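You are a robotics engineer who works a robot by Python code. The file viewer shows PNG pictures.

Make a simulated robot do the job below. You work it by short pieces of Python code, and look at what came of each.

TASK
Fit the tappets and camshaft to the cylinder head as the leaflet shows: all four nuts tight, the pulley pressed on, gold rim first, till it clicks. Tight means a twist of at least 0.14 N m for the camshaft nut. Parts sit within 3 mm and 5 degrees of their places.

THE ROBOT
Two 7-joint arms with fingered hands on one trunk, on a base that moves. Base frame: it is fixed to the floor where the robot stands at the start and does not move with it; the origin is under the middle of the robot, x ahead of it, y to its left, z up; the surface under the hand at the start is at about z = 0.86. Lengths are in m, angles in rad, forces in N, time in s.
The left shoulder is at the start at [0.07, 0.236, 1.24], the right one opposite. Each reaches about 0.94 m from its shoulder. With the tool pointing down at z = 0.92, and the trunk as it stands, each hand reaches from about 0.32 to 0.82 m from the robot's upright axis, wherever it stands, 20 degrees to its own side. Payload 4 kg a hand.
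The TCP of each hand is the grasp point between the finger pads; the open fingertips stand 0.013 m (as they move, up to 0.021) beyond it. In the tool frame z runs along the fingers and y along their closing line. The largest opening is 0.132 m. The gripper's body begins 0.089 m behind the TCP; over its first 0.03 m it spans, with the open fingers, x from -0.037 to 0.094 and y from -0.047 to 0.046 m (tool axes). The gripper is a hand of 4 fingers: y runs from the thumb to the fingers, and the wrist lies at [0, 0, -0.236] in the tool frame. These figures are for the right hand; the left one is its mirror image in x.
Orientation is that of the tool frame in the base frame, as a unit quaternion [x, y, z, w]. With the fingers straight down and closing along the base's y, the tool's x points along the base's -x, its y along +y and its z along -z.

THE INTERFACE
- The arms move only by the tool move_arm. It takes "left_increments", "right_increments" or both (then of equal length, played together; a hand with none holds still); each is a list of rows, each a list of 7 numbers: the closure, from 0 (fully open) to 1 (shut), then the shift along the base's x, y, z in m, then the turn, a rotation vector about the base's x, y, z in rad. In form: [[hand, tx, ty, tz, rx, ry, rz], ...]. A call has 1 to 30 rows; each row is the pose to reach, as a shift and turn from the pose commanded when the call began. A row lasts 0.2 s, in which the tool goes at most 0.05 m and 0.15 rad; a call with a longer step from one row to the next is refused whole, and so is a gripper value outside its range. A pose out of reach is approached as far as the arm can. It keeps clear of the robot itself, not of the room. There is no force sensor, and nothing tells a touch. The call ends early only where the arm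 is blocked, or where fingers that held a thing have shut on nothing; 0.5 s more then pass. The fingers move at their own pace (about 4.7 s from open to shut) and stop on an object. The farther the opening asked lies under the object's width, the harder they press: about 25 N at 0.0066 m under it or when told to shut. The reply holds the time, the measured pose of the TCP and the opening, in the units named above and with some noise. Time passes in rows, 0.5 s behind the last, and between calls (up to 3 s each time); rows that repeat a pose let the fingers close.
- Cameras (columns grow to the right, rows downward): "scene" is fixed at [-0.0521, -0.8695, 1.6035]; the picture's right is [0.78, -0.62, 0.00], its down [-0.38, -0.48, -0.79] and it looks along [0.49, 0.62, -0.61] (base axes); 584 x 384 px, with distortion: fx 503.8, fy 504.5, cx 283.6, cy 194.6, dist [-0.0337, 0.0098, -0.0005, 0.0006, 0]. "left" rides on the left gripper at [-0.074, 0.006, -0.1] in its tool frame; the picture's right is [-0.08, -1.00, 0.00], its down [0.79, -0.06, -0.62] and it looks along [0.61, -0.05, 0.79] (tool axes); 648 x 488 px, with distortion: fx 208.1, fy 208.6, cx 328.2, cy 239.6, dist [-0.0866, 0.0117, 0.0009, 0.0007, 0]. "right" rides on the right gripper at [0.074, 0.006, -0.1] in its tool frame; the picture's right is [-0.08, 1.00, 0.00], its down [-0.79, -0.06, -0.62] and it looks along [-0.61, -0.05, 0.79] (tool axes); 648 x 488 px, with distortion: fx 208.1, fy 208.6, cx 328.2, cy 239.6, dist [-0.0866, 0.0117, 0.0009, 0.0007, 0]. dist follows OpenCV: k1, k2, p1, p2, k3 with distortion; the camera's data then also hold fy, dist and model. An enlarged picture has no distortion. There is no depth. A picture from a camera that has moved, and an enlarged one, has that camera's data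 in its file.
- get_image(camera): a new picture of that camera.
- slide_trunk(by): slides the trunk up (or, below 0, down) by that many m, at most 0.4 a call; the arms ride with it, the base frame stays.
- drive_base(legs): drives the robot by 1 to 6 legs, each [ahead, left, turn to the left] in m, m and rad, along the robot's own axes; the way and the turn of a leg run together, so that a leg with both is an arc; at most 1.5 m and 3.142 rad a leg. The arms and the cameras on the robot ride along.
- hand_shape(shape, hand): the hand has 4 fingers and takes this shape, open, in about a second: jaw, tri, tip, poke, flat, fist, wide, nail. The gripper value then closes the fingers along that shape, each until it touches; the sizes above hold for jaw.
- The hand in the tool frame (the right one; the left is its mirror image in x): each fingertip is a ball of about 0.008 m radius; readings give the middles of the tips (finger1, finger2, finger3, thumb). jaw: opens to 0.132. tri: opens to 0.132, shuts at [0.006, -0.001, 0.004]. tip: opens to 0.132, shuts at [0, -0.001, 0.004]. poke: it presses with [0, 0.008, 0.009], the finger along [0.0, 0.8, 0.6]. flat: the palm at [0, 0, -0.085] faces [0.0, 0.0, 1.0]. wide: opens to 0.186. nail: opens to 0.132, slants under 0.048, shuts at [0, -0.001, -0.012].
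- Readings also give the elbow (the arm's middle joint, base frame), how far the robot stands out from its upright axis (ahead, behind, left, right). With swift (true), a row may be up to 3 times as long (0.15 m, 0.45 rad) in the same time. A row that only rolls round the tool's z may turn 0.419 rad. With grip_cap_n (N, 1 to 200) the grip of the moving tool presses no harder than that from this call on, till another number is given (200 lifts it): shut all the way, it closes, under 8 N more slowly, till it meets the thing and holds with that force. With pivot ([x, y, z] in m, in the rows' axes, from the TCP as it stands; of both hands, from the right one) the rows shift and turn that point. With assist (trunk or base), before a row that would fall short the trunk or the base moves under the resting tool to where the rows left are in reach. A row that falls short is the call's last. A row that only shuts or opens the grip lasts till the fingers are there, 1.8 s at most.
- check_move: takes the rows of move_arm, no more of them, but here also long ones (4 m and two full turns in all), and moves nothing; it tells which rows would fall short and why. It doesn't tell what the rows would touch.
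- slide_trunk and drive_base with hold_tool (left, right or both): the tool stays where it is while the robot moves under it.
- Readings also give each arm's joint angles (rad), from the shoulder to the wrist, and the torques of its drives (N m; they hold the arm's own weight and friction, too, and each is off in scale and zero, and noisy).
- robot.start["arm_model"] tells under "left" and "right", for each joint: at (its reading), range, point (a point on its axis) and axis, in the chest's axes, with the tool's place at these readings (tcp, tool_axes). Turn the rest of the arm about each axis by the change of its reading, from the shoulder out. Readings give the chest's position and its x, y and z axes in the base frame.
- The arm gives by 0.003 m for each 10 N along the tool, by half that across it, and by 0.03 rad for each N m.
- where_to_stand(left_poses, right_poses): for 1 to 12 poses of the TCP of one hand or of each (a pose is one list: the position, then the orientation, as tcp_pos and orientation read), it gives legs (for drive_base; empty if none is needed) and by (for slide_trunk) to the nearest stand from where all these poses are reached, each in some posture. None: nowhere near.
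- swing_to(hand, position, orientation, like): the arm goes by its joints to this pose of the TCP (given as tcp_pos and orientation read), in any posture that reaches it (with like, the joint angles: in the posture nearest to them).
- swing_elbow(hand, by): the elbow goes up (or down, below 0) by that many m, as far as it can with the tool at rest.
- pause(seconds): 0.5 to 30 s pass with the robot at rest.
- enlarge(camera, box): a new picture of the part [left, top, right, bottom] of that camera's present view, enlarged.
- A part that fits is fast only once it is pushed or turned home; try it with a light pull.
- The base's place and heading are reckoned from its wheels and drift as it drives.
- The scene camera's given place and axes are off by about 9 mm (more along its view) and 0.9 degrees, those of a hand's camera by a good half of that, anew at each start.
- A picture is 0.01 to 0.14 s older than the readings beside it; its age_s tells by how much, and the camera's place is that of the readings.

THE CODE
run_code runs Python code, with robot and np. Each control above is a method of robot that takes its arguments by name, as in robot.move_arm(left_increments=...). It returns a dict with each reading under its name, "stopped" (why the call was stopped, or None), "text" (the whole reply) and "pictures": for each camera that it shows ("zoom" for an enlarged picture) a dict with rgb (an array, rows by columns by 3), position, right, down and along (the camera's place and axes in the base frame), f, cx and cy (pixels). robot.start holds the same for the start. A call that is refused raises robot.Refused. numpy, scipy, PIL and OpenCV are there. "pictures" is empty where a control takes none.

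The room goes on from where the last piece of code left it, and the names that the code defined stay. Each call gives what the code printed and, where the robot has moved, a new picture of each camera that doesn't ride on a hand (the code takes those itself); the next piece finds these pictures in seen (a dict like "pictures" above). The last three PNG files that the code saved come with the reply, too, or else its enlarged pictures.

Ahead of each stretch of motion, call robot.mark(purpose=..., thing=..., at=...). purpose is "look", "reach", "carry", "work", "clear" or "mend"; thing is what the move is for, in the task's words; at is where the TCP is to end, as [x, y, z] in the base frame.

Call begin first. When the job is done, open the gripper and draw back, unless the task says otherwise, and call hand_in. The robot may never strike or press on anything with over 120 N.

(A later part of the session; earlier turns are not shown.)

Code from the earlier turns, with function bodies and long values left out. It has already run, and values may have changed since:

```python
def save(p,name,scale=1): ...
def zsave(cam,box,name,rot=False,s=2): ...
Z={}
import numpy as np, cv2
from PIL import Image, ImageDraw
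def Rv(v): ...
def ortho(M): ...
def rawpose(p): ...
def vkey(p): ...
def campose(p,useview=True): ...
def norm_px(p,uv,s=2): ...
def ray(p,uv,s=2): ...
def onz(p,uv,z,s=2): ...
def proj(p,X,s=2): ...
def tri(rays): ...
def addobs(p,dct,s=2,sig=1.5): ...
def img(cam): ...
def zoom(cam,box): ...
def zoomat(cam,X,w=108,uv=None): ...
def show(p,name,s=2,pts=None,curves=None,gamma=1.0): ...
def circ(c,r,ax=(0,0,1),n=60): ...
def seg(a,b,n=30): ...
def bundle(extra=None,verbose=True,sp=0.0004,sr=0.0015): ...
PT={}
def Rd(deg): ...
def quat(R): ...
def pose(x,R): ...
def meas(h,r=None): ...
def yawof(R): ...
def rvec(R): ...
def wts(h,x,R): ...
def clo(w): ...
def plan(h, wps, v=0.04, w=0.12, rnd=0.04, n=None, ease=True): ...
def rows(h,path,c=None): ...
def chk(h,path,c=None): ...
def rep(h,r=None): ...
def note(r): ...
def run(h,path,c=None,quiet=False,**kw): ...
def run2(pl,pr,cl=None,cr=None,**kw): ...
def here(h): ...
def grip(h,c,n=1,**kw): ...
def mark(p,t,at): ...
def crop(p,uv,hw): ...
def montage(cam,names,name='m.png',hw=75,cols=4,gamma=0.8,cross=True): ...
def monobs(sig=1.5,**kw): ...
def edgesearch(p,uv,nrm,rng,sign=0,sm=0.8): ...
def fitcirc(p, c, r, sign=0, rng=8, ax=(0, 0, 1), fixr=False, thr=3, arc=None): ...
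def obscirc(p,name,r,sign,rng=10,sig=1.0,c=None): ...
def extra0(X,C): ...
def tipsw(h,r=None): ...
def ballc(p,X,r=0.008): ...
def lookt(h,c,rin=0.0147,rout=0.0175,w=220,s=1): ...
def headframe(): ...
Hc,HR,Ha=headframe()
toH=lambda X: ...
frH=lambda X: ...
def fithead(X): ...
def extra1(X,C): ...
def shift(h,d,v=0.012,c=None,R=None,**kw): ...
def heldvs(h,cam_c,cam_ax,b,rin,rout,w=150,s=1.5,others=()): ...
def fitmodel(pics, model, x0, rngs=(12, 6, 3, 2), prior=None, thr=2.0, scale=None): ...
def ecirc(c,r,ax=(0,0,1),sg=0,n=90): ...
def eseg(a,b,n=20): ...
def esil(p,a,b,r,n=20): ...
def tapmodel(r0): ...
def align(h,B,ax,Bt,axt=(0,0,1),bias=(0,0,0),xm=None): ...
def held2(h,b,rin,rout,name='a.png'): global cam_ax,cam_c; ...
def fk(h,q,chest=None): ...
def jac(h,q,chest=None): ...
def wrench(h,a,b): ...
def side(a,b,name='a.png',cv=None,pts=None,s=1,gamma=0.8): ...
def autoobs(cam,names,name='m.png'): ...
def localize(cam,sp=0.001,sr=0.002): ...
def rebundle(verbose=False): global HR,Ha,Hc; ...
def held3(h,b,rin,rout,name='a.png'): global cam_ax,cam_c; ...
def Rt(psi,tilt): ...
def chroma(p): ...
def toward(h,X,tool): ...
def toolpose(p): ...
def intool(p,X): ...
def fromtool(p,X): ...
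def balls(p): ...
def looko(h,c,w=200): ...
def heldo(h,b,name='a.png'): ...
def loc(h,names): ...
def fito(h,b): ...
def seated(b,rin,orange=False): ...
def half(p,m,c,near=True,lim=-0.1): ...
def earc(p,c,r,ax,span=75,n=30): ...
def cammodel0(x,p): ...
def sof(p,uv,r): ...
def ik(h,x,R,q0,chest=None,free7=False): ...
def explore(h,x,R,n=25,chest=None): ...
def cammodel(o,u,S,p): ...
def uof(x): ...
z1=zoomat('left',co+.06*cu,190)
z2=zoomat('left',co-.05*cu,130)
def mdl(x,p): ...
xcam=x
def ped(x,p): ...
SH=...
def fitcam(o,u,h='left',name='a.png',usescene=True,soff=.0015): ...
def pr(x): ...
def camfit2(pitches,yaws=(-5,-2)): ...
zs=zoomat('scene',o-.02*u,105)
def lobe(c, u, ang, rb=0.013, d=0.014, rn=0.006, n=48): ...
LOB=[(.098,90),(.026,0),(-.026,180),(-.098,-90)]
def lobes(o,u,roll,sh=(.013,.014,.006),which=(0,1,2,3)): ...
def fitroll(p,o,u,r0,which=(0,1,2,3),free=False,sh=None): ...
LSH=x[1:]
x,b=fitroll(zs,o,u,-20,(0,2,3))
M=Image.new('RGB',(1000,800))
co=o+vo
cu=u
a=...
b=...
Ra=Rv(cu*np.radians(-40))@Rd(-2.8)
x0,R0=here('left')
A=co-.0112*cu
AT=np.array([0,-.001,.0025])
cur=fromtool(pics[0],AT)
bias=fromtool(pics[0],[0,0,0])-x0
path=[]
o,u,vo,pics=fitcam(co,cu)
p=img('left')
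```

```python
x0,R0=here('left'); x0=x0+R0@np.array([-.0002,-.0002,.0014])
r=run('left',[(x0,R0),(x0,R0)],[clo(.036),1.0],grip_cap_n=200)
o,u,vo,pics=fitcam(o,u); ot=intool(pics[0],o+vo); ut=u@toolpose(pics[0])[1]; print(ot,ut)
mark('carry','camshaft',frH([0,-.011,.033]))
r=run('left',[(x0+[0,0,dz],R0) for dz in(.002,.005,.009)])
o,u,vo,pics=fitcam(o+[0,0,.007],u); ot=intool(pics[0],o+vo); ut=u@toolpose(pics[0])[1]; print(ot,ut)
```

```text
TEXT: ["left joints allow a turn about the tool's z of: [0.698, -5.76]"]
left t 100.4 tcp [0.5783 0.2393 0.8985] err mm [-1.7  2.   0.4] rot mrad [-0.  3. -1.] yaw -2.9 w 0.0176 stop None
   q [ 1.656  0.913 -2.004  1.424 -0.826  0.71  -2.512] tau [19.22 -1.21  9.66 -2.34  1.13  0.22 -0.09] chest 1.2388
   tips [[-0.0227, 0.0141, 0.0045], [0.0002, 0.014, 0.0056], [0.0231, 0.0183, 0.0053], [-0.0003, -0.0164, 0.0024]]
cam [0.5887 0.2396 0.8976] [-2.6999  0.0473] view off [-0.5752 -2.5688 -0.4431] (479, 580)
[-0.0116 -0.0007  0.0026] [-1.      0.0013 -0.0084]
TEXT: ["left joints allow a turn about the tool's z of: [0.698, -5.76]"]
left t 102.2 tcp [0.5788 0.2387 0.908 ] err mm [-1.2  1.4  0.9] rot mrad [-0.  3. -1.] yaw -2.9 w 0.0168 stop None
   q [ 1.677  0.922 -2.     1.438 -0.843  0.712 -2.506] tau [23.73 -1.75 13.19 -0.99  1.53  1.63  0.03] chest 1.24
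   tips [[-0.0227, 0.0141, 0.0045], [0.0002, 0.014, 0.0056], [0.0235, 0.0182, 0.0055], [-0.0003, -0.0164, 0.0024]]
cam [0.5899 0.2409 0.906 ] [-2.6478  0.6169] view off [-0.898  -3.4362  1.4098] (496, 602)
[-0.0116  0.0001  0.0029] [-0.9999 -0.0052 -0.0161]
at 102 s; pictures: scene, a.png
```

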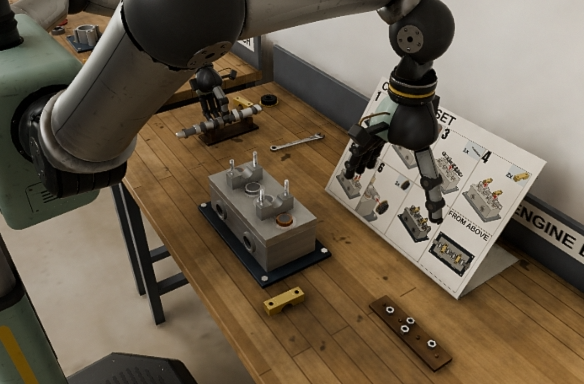

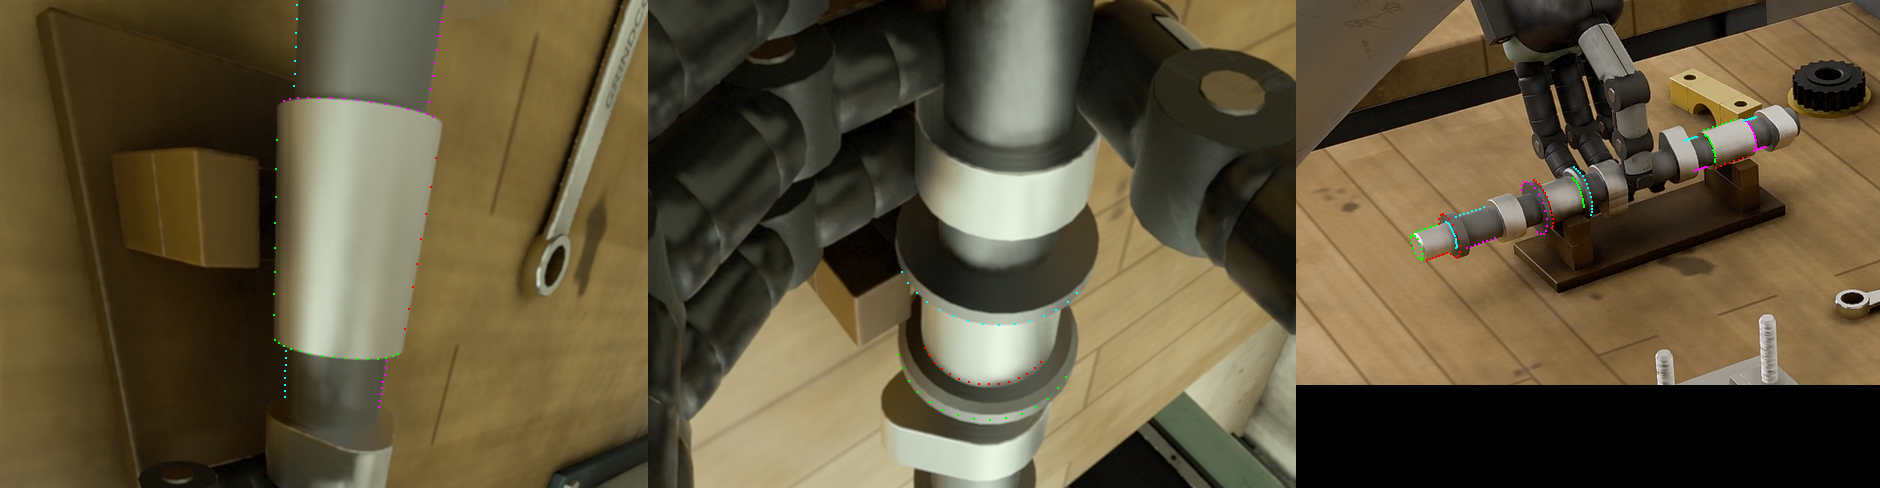

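```python
x0,R0=here('left')
r=run('left',plan('left',[(x0+[0,-.001,.012],Rd(-2.8))],w=.11))
p=img('left'); o,u,vo,pics=fitcam(fromtool(p,ot),toolpose(p)[1]@ut); ot=intool(pics[0],o+vo); ut=u@toolpose(pics[0])[1]; print(ot,ut)
for b in(6,9,12):
    Rb=Rv(HR[:,1]*np.radians(b))@Rd(85.2); print(b,chk('left',[(co+[0,0,.15],Rd(0)),(frH([0,-.011,.11]),Rd(85)),(frH([0,-.011,.07]),Rb),(frH([0,-.011,.03]),Rb)])[:150])
```

```text
TEXT: ["left joints allow a turn about the tool's z of: [0.873, -5.236]"]
left t 104.3 tcp [0.5793 0.2372 0.9195] err mm [-0.7  0.9  0.4] rot mrad [-2.  2. -1.] yaw -2.9 w 0.0165 stop None
   q [ 1.901  0.597 -2.129  1.583 -1.196  0.265 -2.229] tau [24.46 -2.66 10.79 -2.92 -0.03  0.02 -0.18] chest 1.2409
   tips [[-0.0227, 0.0141, 0.0045], [0.0002, 0.014, 0.0056], [0.0226, 0.0177, 0.0046], [-0.0003, -0.0164, 0.0024]]
cam [0.5893 0.2376 0.9181] [-2.6643  1.1969] view off [-0.5442 -0.1679 -0.8211] (521, 631)
[-0.0116 -0.001   0.0029] [-0.9997 -0.0006 -0.0231]
6 every row is in reach
9 every row is in reach
12 every row is in reach
at 104 s; pictures: scene, a.png
```

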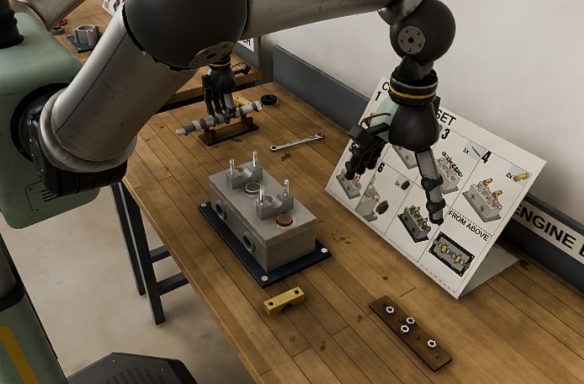

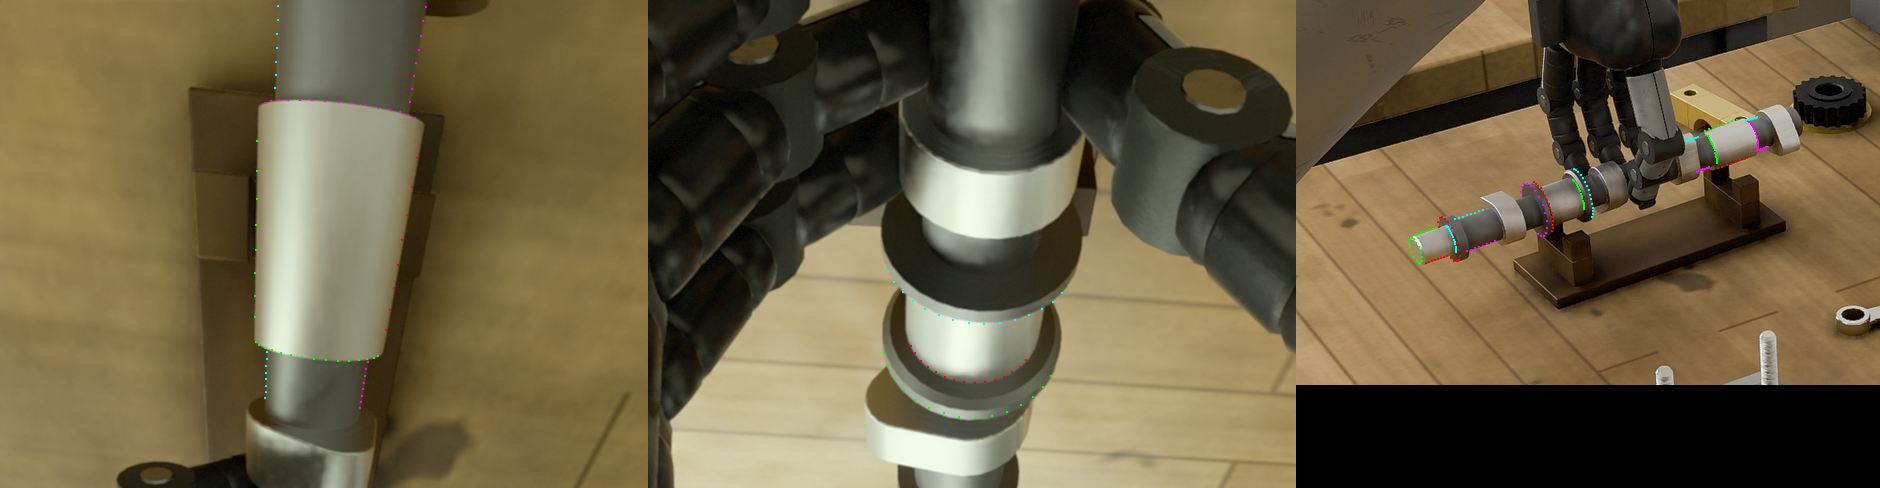

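```python
x0,R0=here('left')
def camR(b):
    R_=Rv(HR[:,1]*np.radians(b))@Rd(85.2); a=R_@ut; w=np.cross(a,HR[:,1]); return Rv(w)@R_
Rb=camR(4); tgt=frH([0,0,.105])-Rb@ot-[-.0007,.0008,0]
path=plan('left',[(x0+[-.015,-.01,.10],Rd(18)),(np.array([.49,.10,1.085]),Rd(62)),(tgt+[.005,.06,.02],camR(0)),(tgt,Rb)],v=.028,w=.085,rnd=.06)
t=chk('left',path); print(len(path),t); assert 'every row' in t
r=run('left',path)
loc('left',['sFL','sNL','sFR','sNR'])
p=img('left'); o,u,vo,pics=fitcam(fromtool(p,ot),toolpose(p)[1]@ut,soff=.0005); ot=intool(pics[0],o+vo); ut=u@toolpose(pics[0])[1]; print(ot,ut)
for s in(-.062,0,.062): print(s,toH(o+s*u)-[0,s,.0303])
```

```text
25 every row is in reach
TEXT: ["left joints allow a turn about the tool's z of: [0.873, -2.967]"]
left t 110.6 tcp [ 0.4145 -0.1769  1.0676] err mm [-0.5  1.9 -0.5] rot mrad [0. 0. 0.] yaw 85.3 w 0.0164 stop None
   q [ 2.199 -0.265 -1.831  1.429 -1.176  0.721  0.108] tau [17.98 10.19  9.29 -6.51  0.19  0.03 -0.05] chest 1.2393
   tips [[-0.0227, 0.0141, 0.0045], [0.0003, 0.0128, 0.0048], [0.0235, 0.0168, 0.0048], [-0.0005, -0.0181, 0.0033]]
view corr [ 0.5 -0.3  1.5 -0.2 -0.2  0.9] res [ 0.1 -0.1 -0.1  0.1]
cam [ 0.4168 -0.1655  1.0662] [85.7194 -0.4998] view off [ 0.2747  0.3697 -0.3038] (407, 548)
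[-0.0116 -0.0013  0.0031] [-0.9998  0.0067 -0.0163]
-0.062 [0.0012 0.0012 0.0766]
0 [0.0007 0.0012 0.0761]
0.062 [0.0001 0.0012 0.0755]
at 111 s; pictures: scene, a.png
```

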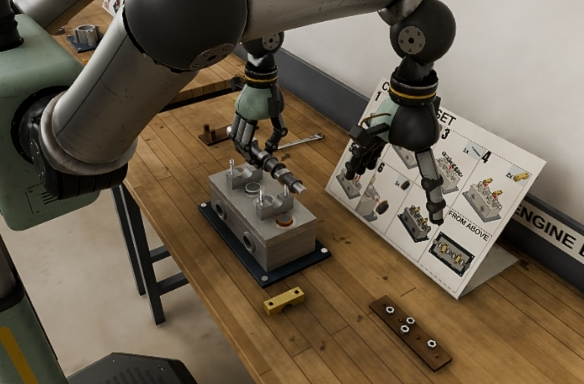

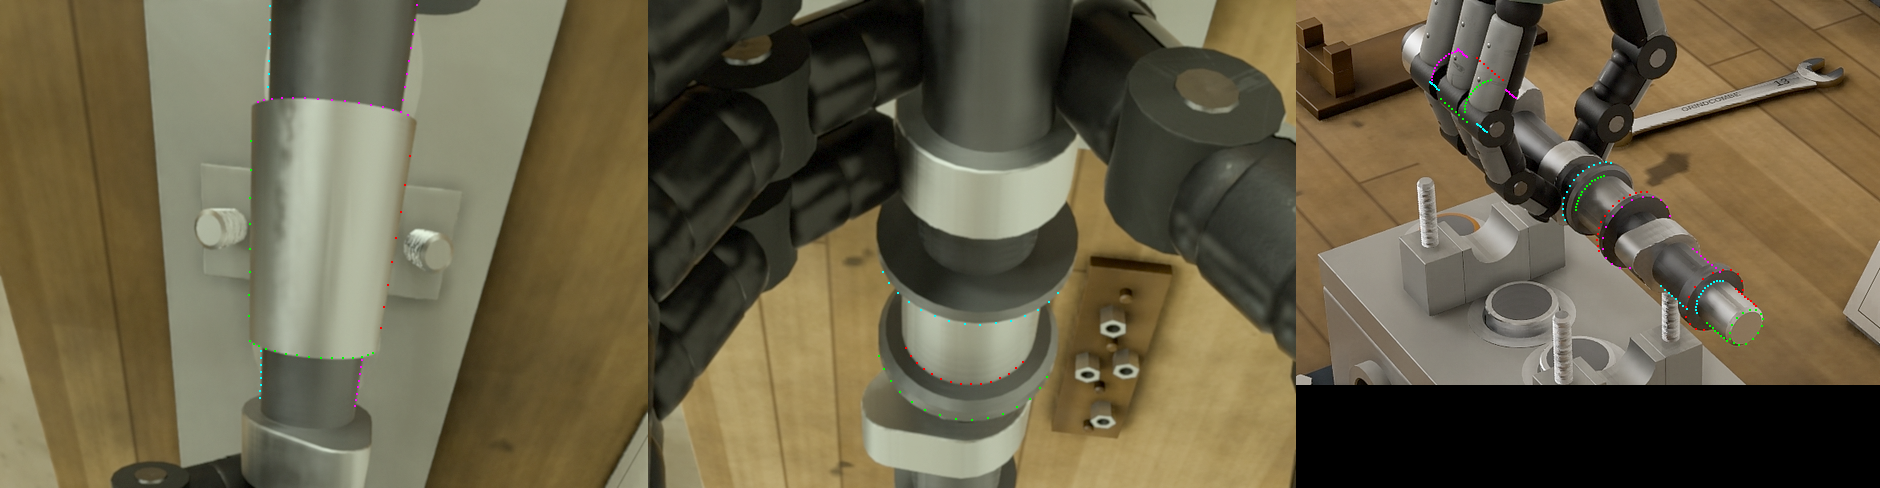

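```python
for b in(14,17,20,24,28):
    Rb=camR(b); print(b,chk('left',[(frH([0,0,.07])-Rb@ot,Rb),(frH([0,0,.03])-Rb@ot,Rb)])[:330])
Rb=camR(28); print(wts('left',frH([0,0,.035])-Rb@ot,Rb))
zs=zoomat('scene',o-.07*u,97); x,b=fitroll(zs,o,u,24,(2,3)); b.save('a.png')
```

```text
14 every row is in reach
17 every row is in reach
20 left hand would fall short: row 1 (row 1: the arm would meet the robot's body; short by 0.006 m and 0.052 rad; another posture of the arm reaches the last pose; with assist the robot looks for a place from which the rows are in reach)
24 left hand would fall short: row 1, 2 (row 1: the arm would meet the robot's body; short by 0.014 m and 0.14 rad; the last pose is in reach with the trunk moved by -0.15 m; with assist the robot looks for a place from which the rows are in reach)
28 left hand would fall short: row 1, 2 (row 1: the arm would meet the robot's body; short by 0.017 m and 0.209 rad; the last pose is in reach with the trunk moved by -0.15 m; with assist the robot looks for a place from which the rows are in reach)
legs: [[0.075, 0.0, 0.0]] by: 0.0
roll 28.3 [0.0143 0.0124 0.0086] (81, 130)
at 111 s; pictures: scene, a.png
```

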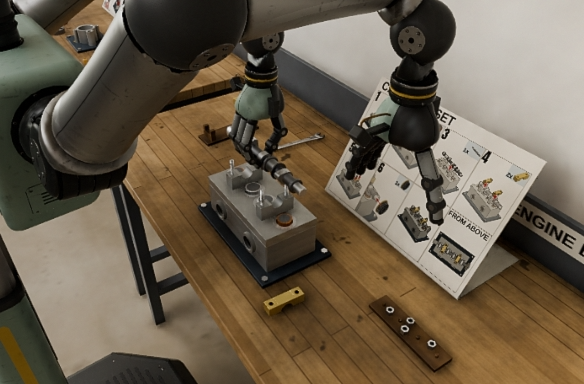

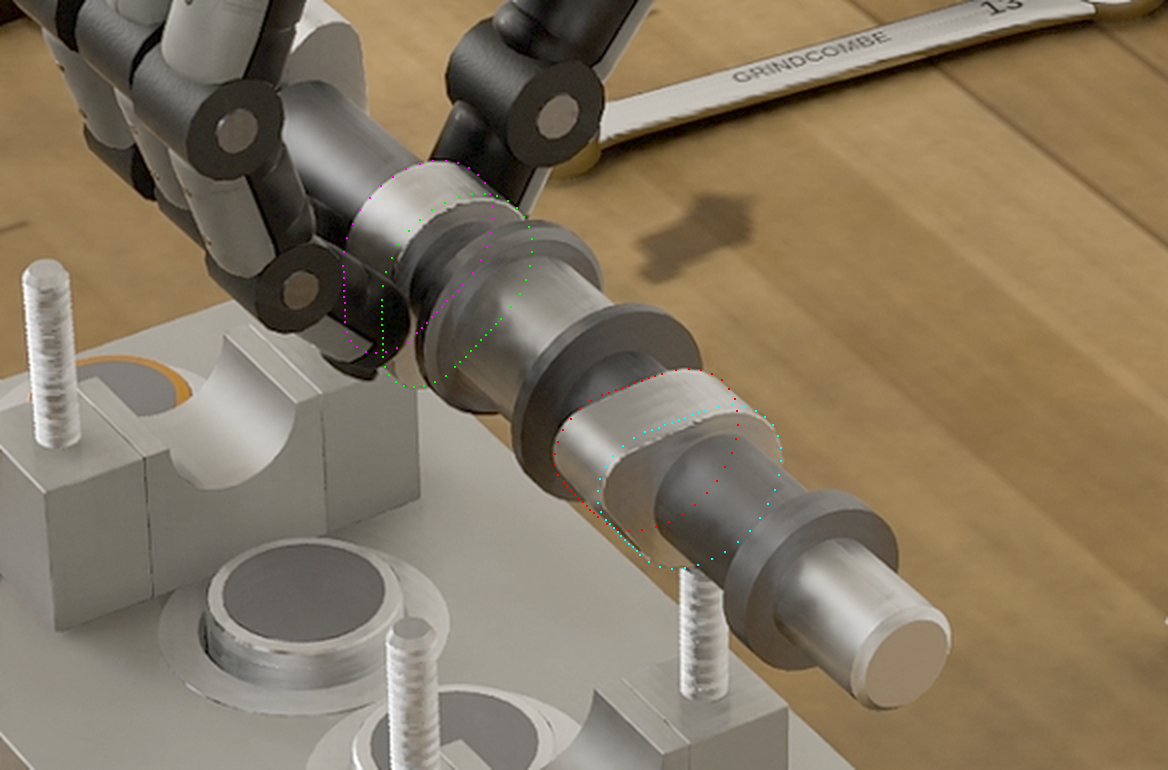

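```python
u0=uof(xcam[3:5]); o0=xcam[:3]+xcam[5:8]-.0015*u0
xx,k=fitmodel([z1,z2],lambda x,p:cammodel(x[:3],uof(x[3:5]),SH,p),np.r_[o0,xcam[3:5]],rngs=(8,4,2)); o0=xx[:3]; u0=uof(xx[3:5])
for r0 in(42,50,58):
    xx,k=fitmodel([z1,z2],lambda x,p:lobes(o0,u0,x[0],x[1:]),np.r_[np.radians(r0),LSH],rngs=(8,4,2),scale=[.02,1e-3,1e-3,1e-3]); print(np.degrees(xx[0]),xx[1:],k)
a=show(z2,None,1,curves=[m[0] for m in lobes(o0,u0,xx[0],xx[1:])],gamma=.7); LSH=xx[1:]
for r0 in(22,30):
    xx,k=fitmodel(pics[:2],lambda x,p:lobes(o+vo,u,x[0],LSH),[np.radians(r0)],rngs=(8,4,2),scale=[.02]); print(np.degrees(xx[0]),k)
b=show(pics[1],None,1,curves=[m[0] for m in lobes(o+vo,u,xx[0],LSH)],gamma=.7)
M=Image.new('RGB',(1296,488)); M.paste(a,(0,0)); M.paste(b,(648,0)); M.save('a.png')
for b in(21,22,23):
    Rb=camR(b); R1=camR(18); print(b,chk('left',[(frH([0,0,.046])-R1@ot,R1),(frH([0,0,.031])-Rb@ot,Rb)])[:130])
```

```text
49.85143777172902 [0.0142 0.0137 0.0069] (47, 91)
49.928145370667686 [0.0142 0.0136 0.007 ] (44, 84)
50.652116466674876 [0.0142 0.0118 0.008 ] (46, 90)
27.569088913499098 (38, 87)
29.794045694665993 (35, 87)
21 left hand would fall short: row 2 (row 2: the arm would meet the robot's body; short by 0.011 m and 0.035 rad; another posture of 
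22 left hand would fall short: row 2 (row 2: the arm would meet the robot's body; short by 0.013 m and 0.052 rad; the last pose is in
23 left hand would fall short: row 2 (row 2: the arm would meet the robot's body; short by 0.014 m and 0.07 rad; the last pose is in
at 111 s; pictures: scene, a.png
```

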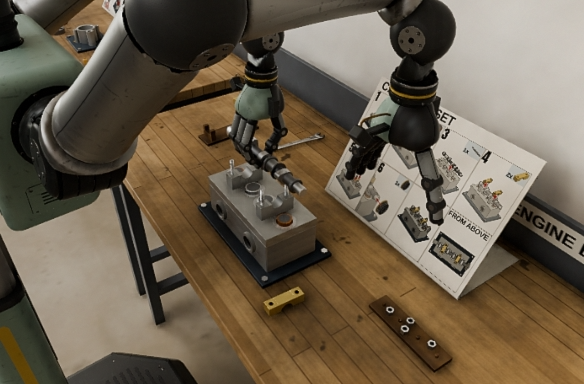

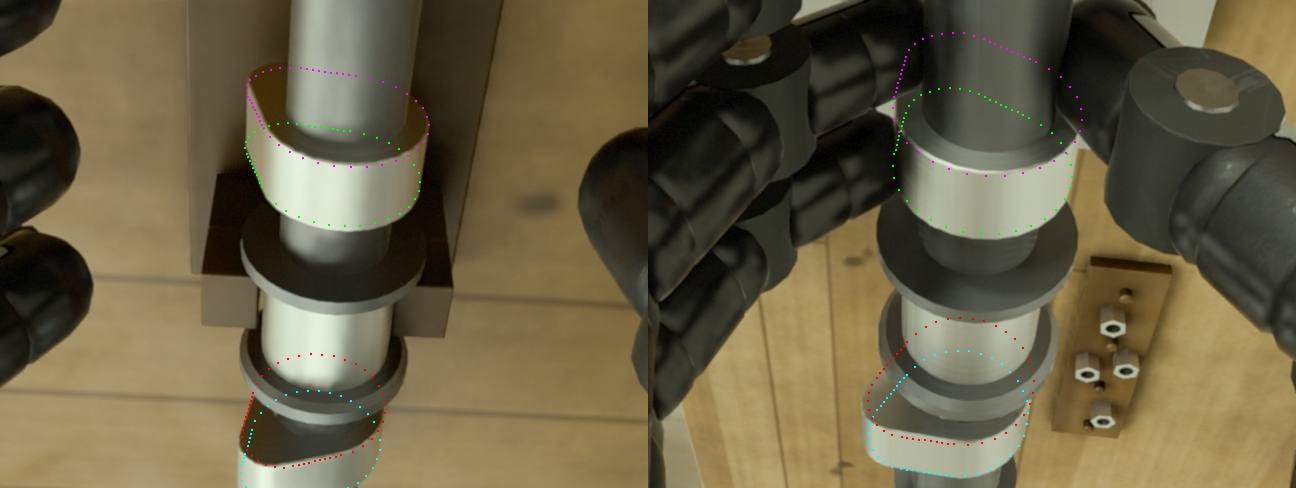

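```python
Rb=camR(25); R1=camR(15)
for d in([0,0,-.05],[0,0,-.1],[0,0,-.15],[-.03,0,0],[-.05,0,0],[0,.03,0],[0,.05,0]):
    print(d,chk('left',[(frH([0,0,.1])-R1@ot+d,R1),(frH([0,0,.046])-Rb@ot+d,Rb),(frH([0,0,.031])-Rb@ot+d,Rb)])[:130])
for d in([0,0,-.05],[0,0,-.1],[0,0,-.15],[0,-.05,0]):
    print(d,[chk('right',[(PT[n]+[0,0,.04]+d,Rd(20)),(PT[n]+d,Rd(20))])[:110] for n in('sFL','sNL','n4')])
```

```text
[0, 0, -0.05] left hand would fall short: row 2, 3 (row 2: the arm would meet the robot's body; short by 0.033 m and 0.105 rad; the last pose is
[0, 0, -0.1] left hand would fall short: row 2, 3 (row 2: joint 2 at its end (1 is at the shoulder); short by 0.019 m and 0.052 rad; the last p
[0, 0, -0.15] left hand would fall short: row 2, 3 (row 2: joint 2, 5 at its end (1 is at the shoulder); short by 0.024 m and 0.087 rad; the las
[-0.03, 0, 0] every row is in reach
[-0.05, 0, 0] every row is in reach
[0, 0.03, 0] every row is in reach
[0, 0.05, 0] every row is in reach
[0, 0, -0.05] ['right hand would fall short: row 1, 2 (row 1: the arm would meet the other arm; short by 0.174 m and 0.157 rad', 'right hand would fall short: row 1, 2 (row 1: the arm would meet the other arm; short by 0.164 m and 0.14 rad;', 'every row is in reach']
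[0, 0, -0.1] ['right hand would fall short: row 1, 2 (row 1: the arm would meet the other arm; short by 0.17 m and 0.14 rad; ', 'right hand would fall short: row 1, 2 (row 1: the arm would meet the other arm; short by 0.171 m and 0.14 rad;', 'every row is in reach']
[0, 0, -0.15] ['right hand would fall short: row 1, 2 (row 1: the arm would meet the other arm; short by 0.183 m and 0.14 rad;', 'right hand would fall short: row 1, 2 (row 1: the arm would meet the other arm; short by 0.176 m and 0.14 rad;', 'right hand would fall short: row 1, 2 (row 1: joint 1 at its end (1 is at the shoulder); short by 0.004 m and ']
[0, -0.05, 0] ['right hand would fall short: row 1, 2 (row 1: the arm would meet the other arm; short by 0.121 m and 0.122 rad', 'right hand would fall short: row 1, 2 (row 1: the arm would meet the other arm; short by 0.106 m and 0.105 rad', 'every row is in reach']
at 111 s; pictures: scene
```

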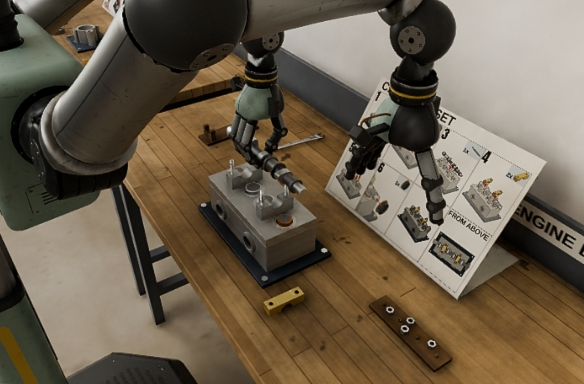

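```python
def camgo(b,hz,n=None,v=.014):
    x0,R0=here('left'); xt,Rt_=toolpose(pics[0]); Rn=camR(b)@Rt_.T@R0 if False else None
    Rn=camR(b); Rn=(R0@Rt_.T)@Rn if np.linalg.norm(rvec(R0@Rt_.T))<.01 else Rn
    xn=x0+(frH([0,0,.0303+hz])-(o+vo*.5))+R0@ot-Rn@ot
    return plan('left',[(xn,Rn)],v=v,w=.06,n=n)
path=camgo(17,.016); t=chk('left',path); print(len(path),t); assert 'every row' in t
r=run('left',path)
def camstate():
    global o,u,vo,pics,ot,ut
    loc('left',['sFL','sNL','sFR','sNR'])
    p=img('left'); o,u,vo,pics=fitcam(fromtool(p,ot),toolpose(p)[1]@ut,soff=.0005); ot=intool(pics[0],o+vo); ut=u@toolpose(pics[0])[1]; print(ot,ut)
    for s in(-.062,.062): print(s,((toH(o+s*u)-[0,s,.0303])*1000).round(1))
camstate()
```

```text
6 every row is in reach
TEXT: ["left joints allow a turn about the tool's z of: [0.0, -3.142]"]
left t 112.3 tcp [ 0.4134 -0.1788  1.0074] err mm [-1.4  1.4 -0.9] rot mrad [-2. -2.  4.] yaw 84.9 w 0.0162 stop None
   q [ 2.049 -0.363 -1.981  1.218 -1.152  0.911 -0.038] tau [20.22  7.49  7.91 -6.39 -0.05  0.99 -0.16] chest 1.2393
   tips [[-0.0231, 0.0129, 0.0042], [0.0003, 0.0128, 0.0048], [0.0235, 0.0168, 0.0048], [0.0003, -0.0179, 0.0038]]
view corr [ 1.  -0.  -0.6 -1.2 -1.7  0.1] res [-0.1 -0.1  0.1 -0.  -0.1  0.2  0.1 -0.1]
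cam [ 0.416  -0.1674  1.0038] [85.4115 -0.1004] view off [-0.2553 -0.2569  0.3051] (386, 547)
[-0.0116 -0.0017  0.0031] [-0.9998  0.0089 -0.0152]
-0.062 [ 0.2 -0.8 13.8]
0.062 [-0.2 -0.8 13.6]
at 112 s; pictures: scene, a.png
```

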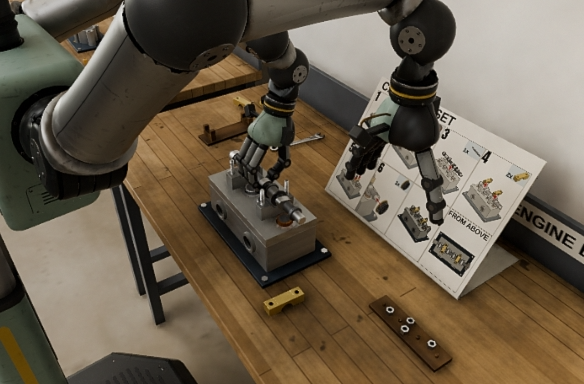

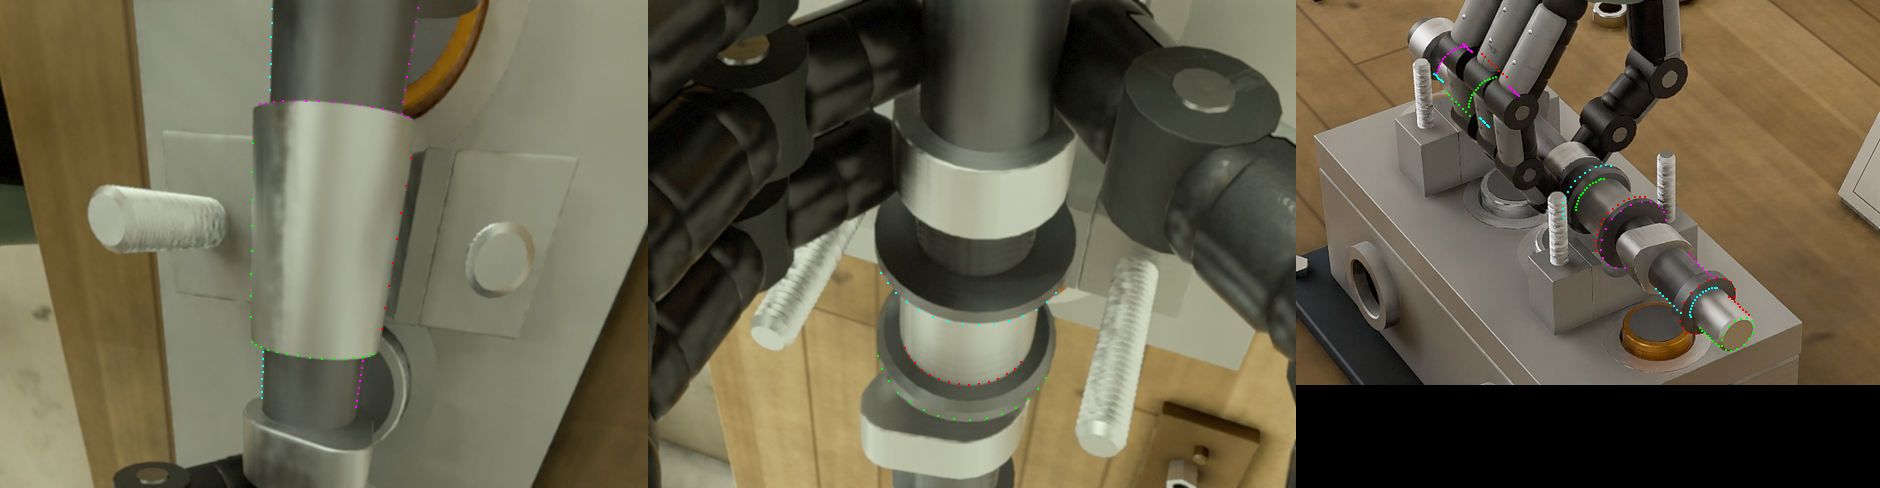

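```python
x0,R0=here('left'); d=HR@np.array([0,.0009,0])
path=[(x0+d+[0,0,-dz],R0) for dz in(.001,.004,.008,.011,.013)]
t=chk('left',path); assert 'every row' in t,t
r=run('left',path)
camstate()
zs=zoomat('scene',o-.07*u,97); x,b=fitroll(zs,o,u,42,(3,)); b.save('b.png')
```

```text
TEXT: ["left joints allow a turn about the tool's z of: [0.175, -3.142]"]
left t 113.5 tcp [ 0.4145 -0.1791  0.9961] err mm [-0.4  0.2  0.8] rot mrad [-2. -2.  4.] yaw 84.9 w 0.0163 stop None
   q [ 2.023 -0.363 -1.991  1.218 -1.141  0.888 -0.033] tau [19.88  7.43  8.   -6.23 -0.07  0.88 -0.14] chest 1.2393
   tips [[-0.0231, 0.0131, 0.0052], [0.0003, 0.0128, 0.0048], [0.0235, 0.0168, 0.0048], [0.0003, -0.0179, 0.0038]]
view corr [-0.5 -0.7  1.   0.2 -0.1 -0.9] res [ 0.1  0.1 -0.1 -0.  -0.1  0.   0.1 -0. ]
cam [ 0.4167 -0.166   0.9924] [85.4296 -0.1635] view off [-0.3051 -0.3024  0.3762] (377, 553)
[-0.0116 -0.0017  0.0032] [-0.9999  0.009  -0.0124]
-0.062 [0.8 0.6 2.4]
0.062 [0.3 0.6 2.1]
roll 39.8 [0.0142 0.0118 0.0081] (63, 79)
at 114 s; pictures: scene, a.png, b.png
```

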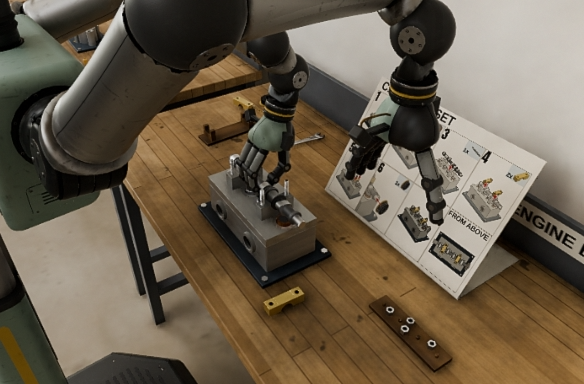

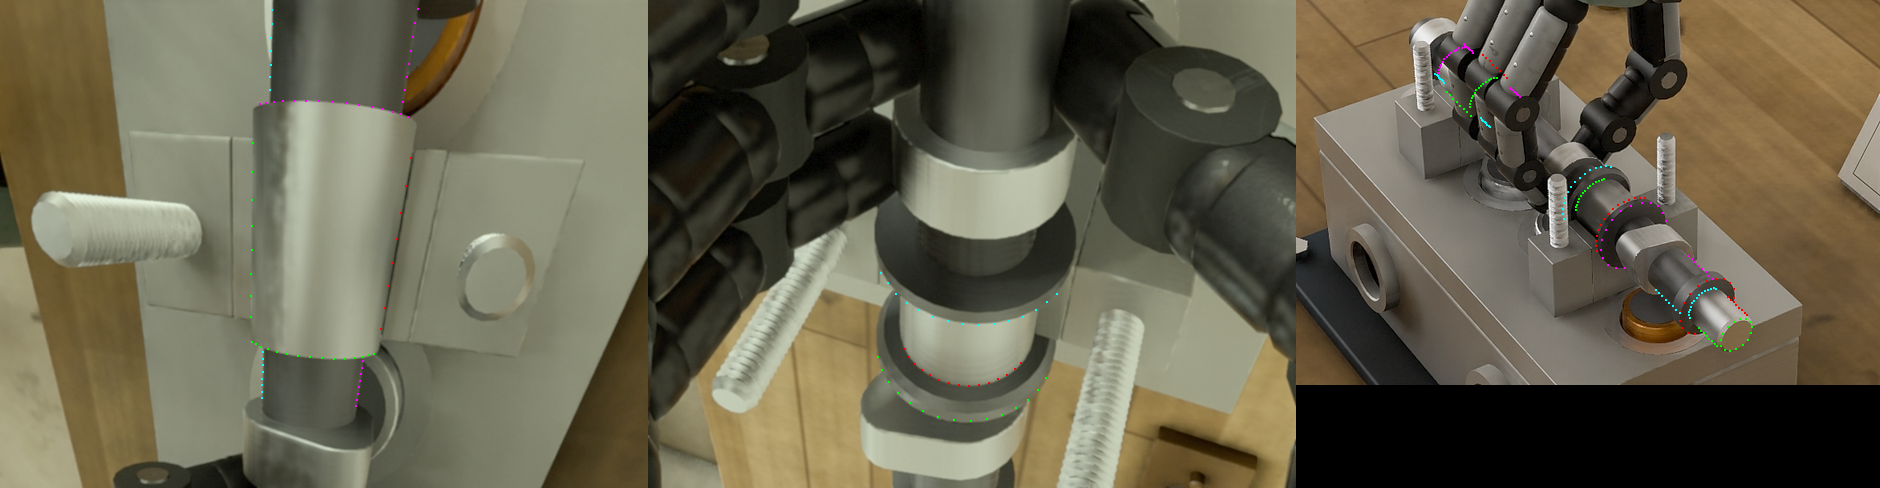

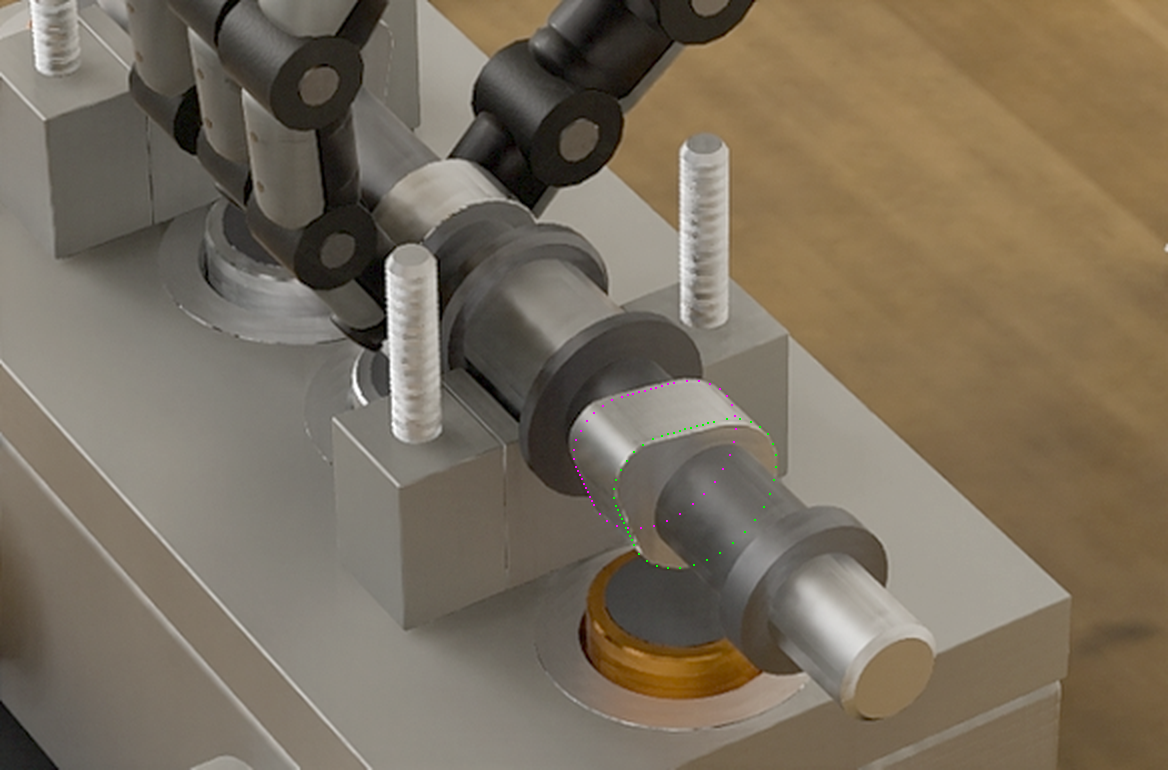

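```python
x0,R0=here('left'); d=HR@np.array([-.0004,-.0003,0])
r=run('left',[(x0+d+[0,0,-dz],R0) for dz in(.002,.0033)])
camstate()
assert toH(o)[2]<.0318
r=grip('left',clo(.036))
zs=zoomat('scene',o-.07*u,97); x,b=fitroll(zs,frH([0,0,.0303]),HR[:,1],42,(3,)); b.save('b.png')
camstate()
```

```text
TEXT: ["left joints allow a turn about the tool's z of: [0.175, -3.142]"]
left t 114.1 tcp [ 0.4139 -0.1793  0.9927] err mm [-0.5  0.2  0.7] rot mrad [-2. -2.  4.] yaw 84.9 w 0.0163 stop None
   q [ 2.018 -0.363 -1.991  1.22  -1.14   0.883 -0.031] tau [19.54  7.24  7.83 -6.08  0.11  0.74 -0.07] chest 1.2393
   tips [[-0.0231, 0.0131, 0.0052], [0.0003, 0.0128, 0.0048], [0.0235, 0.0168, 0.0048], [0.0003, -0.0179, 0.0038]]
view corr [ 1.6 -0.1 -0.2  0.1  0.  -1.1] res [ 0.1  0.   0.   0.  -0.1 -0.1 -0.   0.1]
cam [ 0.4165 -0.1662  0.99  ] [85.3236 -0.3928] view off [-0.1362 -0.0502  0.3047] (362, 550)
[-0.0116 -0.0017  0.0032] [-0.9999  0.0063 -0.0092]
-0.062 [0.6 0.5 0.3]
0.062 [ 0.3  0.5 -0.6]
TEXT: ["left joints allow a turn about the tool's z of: [0.175, -3.142]"]
left t 115.5 tcp [ 0.4142 -0.1777  0.9923] err mm [-0.2  1.8  0.3] rot mrad [-3. -0.  3.] yaw 84.8 w 0.0356 stop None
   q [ 2.016 -0.363 -1.993  1.22  -1.14   0.881 -0.031] tau [17.04  6.12  6.17 -4.8  -0.14  0.31 -0.12] chest 1.2386
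   tips [[-0.0236, 0.0256, 0.005], [-0.0001, 0.0263, 0.0053], [0.0229, 0.027, 0.0053], [-0.0007, -0.0281, 0.0032]]
roll 41.9 [0.0142 0.0118 0.0081] (64, 92)
view corr [ 1.3 -0.1 -0.1  0.1  0.3  1.6] res [-0.  -0.  -0.   0.1  0.2 -0.  -0.1  0. ]
cam [ 0.4166 -0.166   0.9893] [85.1991 -0.1967] view off [-0.487  -0.3636  0.6443] (349, 544)
[-0.0118 -0.0017  0.0021] [-0.9999  0.0053 -0.0135]
-0.062 [ 0.5  0.6 -0.6]
0.062 [ 0.5  0.6 -1.1]
at 116 s; pictures: scene, b.png, a.png
```

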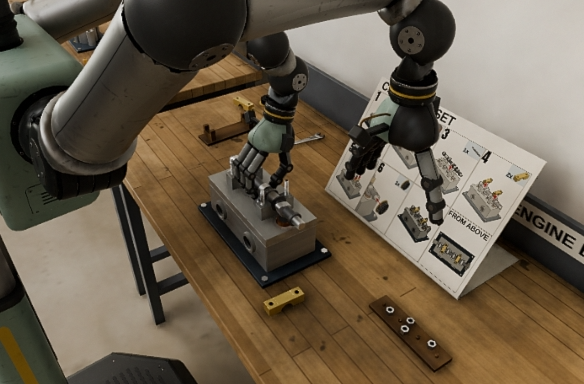

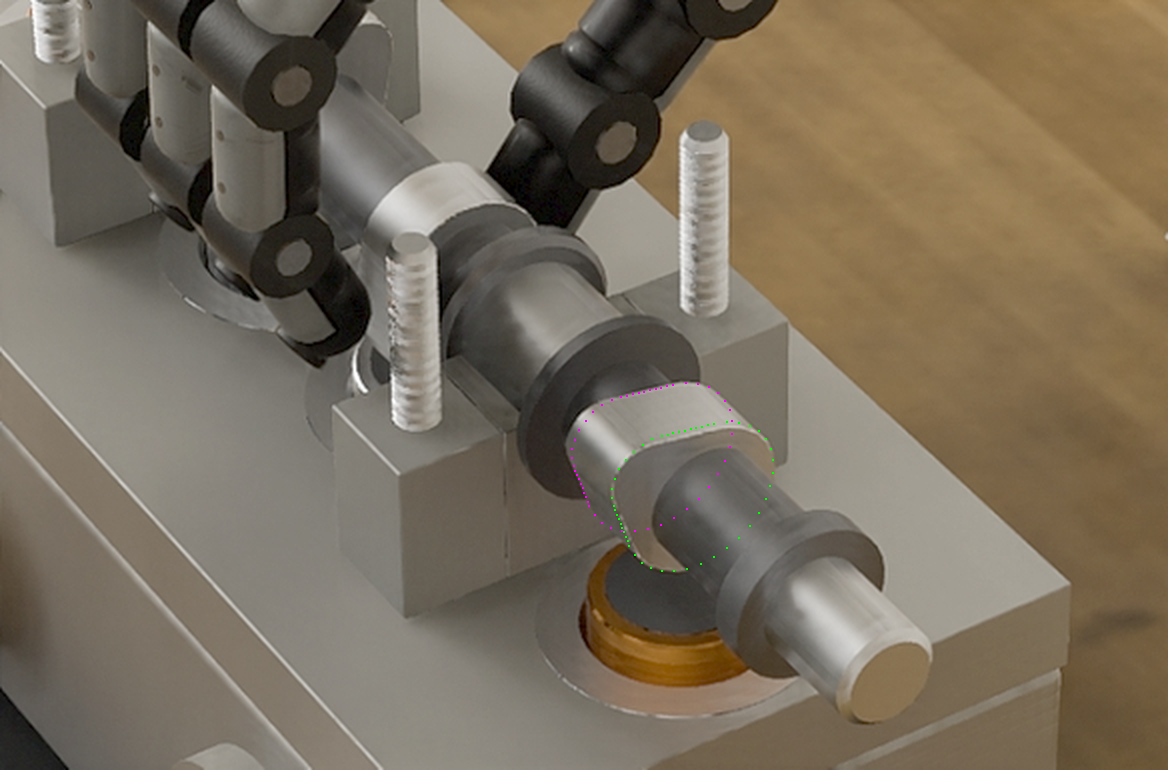

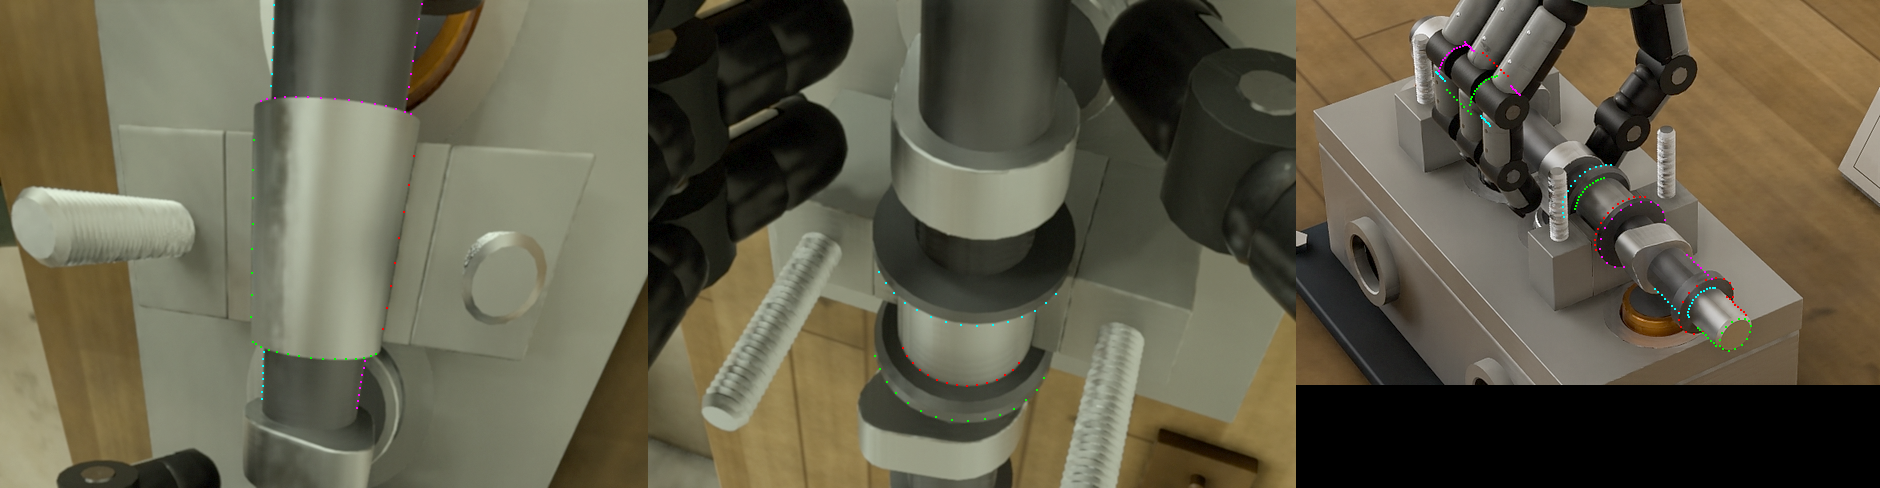

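```python
x0,R0=here('left'); AT=ot*[0,1,1]; A=x0+R0@AT
def rolled(a): R_=Rv(HR[:,1]*np.radians(a))@R0; return (A-R_@AT,R_)
mark('mend','camshaft',x0)
r=run('left',[rolled(-4),rolled(-8),rolled(-8)],[clo(.036),clo(.036),1.0],grip_cap_n=15)
zs=zoomat('scene',o-.07*u,97); x,b=fitroll(zs,frH([0,0,.0303]),HR[:,1],42,(3,))
need=min(49.5-np.degrees(x[0]),8.5); print(need)
r=run('left',[rolled(-8+need*.5),rolled(-8+need)])
zs=zoomat('scene',o-.07*u,97); x,b=fitroll(zs,frH([0,0,.0303]),HR[:,1],48,(3,)); b.resize((584,385)).save('b.png')
```

```text
TEXT: ["left joints allow a turn about the tool's z of: [0.698, -2.967]"]
left t 118.2 tcp [ 0.4132 -0.1769  0.9928] err mm [-0.9  2.6  1. ] rot mrad [-2.  1.  3.] yaw 84.9 w 0.0171 stop None
   q [ 2.039 -0.314 -1.922  1.368 -1.129  0.686  0.073] tau [17.07  6.72  7.59 -4.36 -0.07  0.19 -0.08] chest 1.2386
   tips [[-0.0233, 0.0139, 0.0062], [0.0003, 0.013, 0.005], [0.0236, 0.0181, 0.0058], [0.0001, -0.0185, 0.0031]]
roll 41.6 [0.0142 0.0118 0.0081] (64, 86)
7.935263515158489
TEXT: ["left joints allow a turn about the tool's z of: [0.175, -3.142]"]
left t 119.6 tcp [ 0.4142 -0.1784  0.9926] err mm [-0.2  1.1  0.6] rot mrad [-1. -2.  2.] yaw 84.9 w 0.0165 stop None
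   q [ 2.014 -0.36  -1.984  1.223 -1.148  0.873 -0.033] tau [18.87  7.69  7.05 -4.55 -0.42  0.25 -0.03] chest 1.2386
   tips [[-0.0233, 0.0139, 0.0062], [-0.0004, 0.0125, 0.0054], [0.0236, 0.0181, 0.0058], [0.0002, -0.0182, 0.0031]]
roll 47.9 [0.0142 0.0118 0.0081] (71, 89)
at 120 s; pictures: scene, b.png
```

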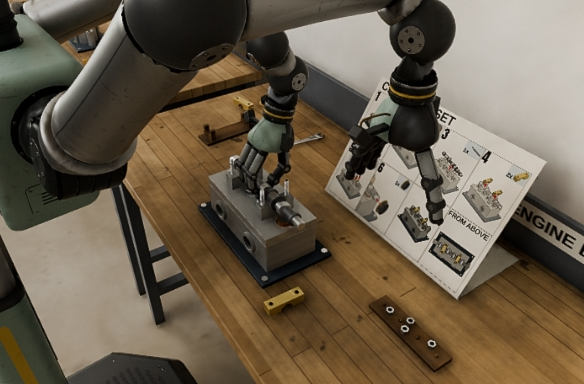

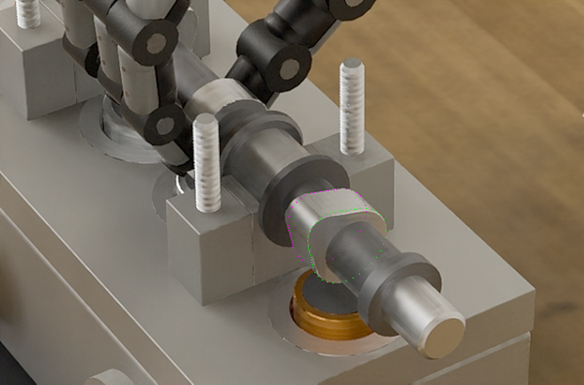

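```python
x0,R0=here('left'); mark('clear','camshaft',x0+[0,0,.075])
r=run('left',[(x0,R0)]+plan('left',[(x0+[0.002,0,.03],rolled(-6)[1]),(x0+[0.004,0.004,.075],Rd(82))],v=.022),clo(.056))
zs=zoomat('scene',frH([0,-.02,.03]),130); x,b=fitroll(zs,frH([0,0,.0303]),HR[:,1],48); show(zs,'a.png',2)
PT['capLl']=onz(Z['s_pul'],(212,278),PT['capLr'][2])
for a,b in(('capLr','capLl'),('capRn','capRf')):
    d=PT[b]-PT[a]; print((PT[a]+PT[b])/2,np.linalg.norm(d),np.degrees(np.arctan2(d[1],d[0])))
print([onz(Z['r_head'],uv,PT['capRn'][2]) for uv in[(104,151),(174,155),(101,465),(40,462)]])
```

```text
TEXT: ["left joints allow a turn about the tool's z of: [0.698, -2.967]"]
left t 123.4 tcp [ 0.4178 -0.1744  1.068 ] err mm [-0.6  1.1  1. ] rot mrad [ 3.  3. -3.] yaw 81.8 w 0.0552 stop None
   q [ 2.217 -0.278 -1.826  1.452 -1.194  0.667  0.066] tau [15.13  8.22  6.06 -5.48  0.01  0.14 -0.14] chest 1.2386
   tips [[-0.0224, 0.0356, 0.0052], [0.0004, 0.0363, 0.0062], [0.023, 0.0365, 0.0047], [0.0001, -0.0381, 0.0041]]
roll 48.5 [0.0142 0.0118 0.0081] (137, 258)
[0.717  0.3505 0.8797] 0.05617185140764598 95.95068957162938
[ 0.3291 -0.3645  0.8797] 0.056009769970566 -6.796457356020227
[array([ 0.2902, -0.3708,  0.8797]), array([ 0.2928, -0.3491,  0.8797]), array([ 0.3683, -0.3582,  0.8797]), array([ 0.3657, -0.3805,  0.8797])]
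at 123 s; pictures: scene, a.png
```

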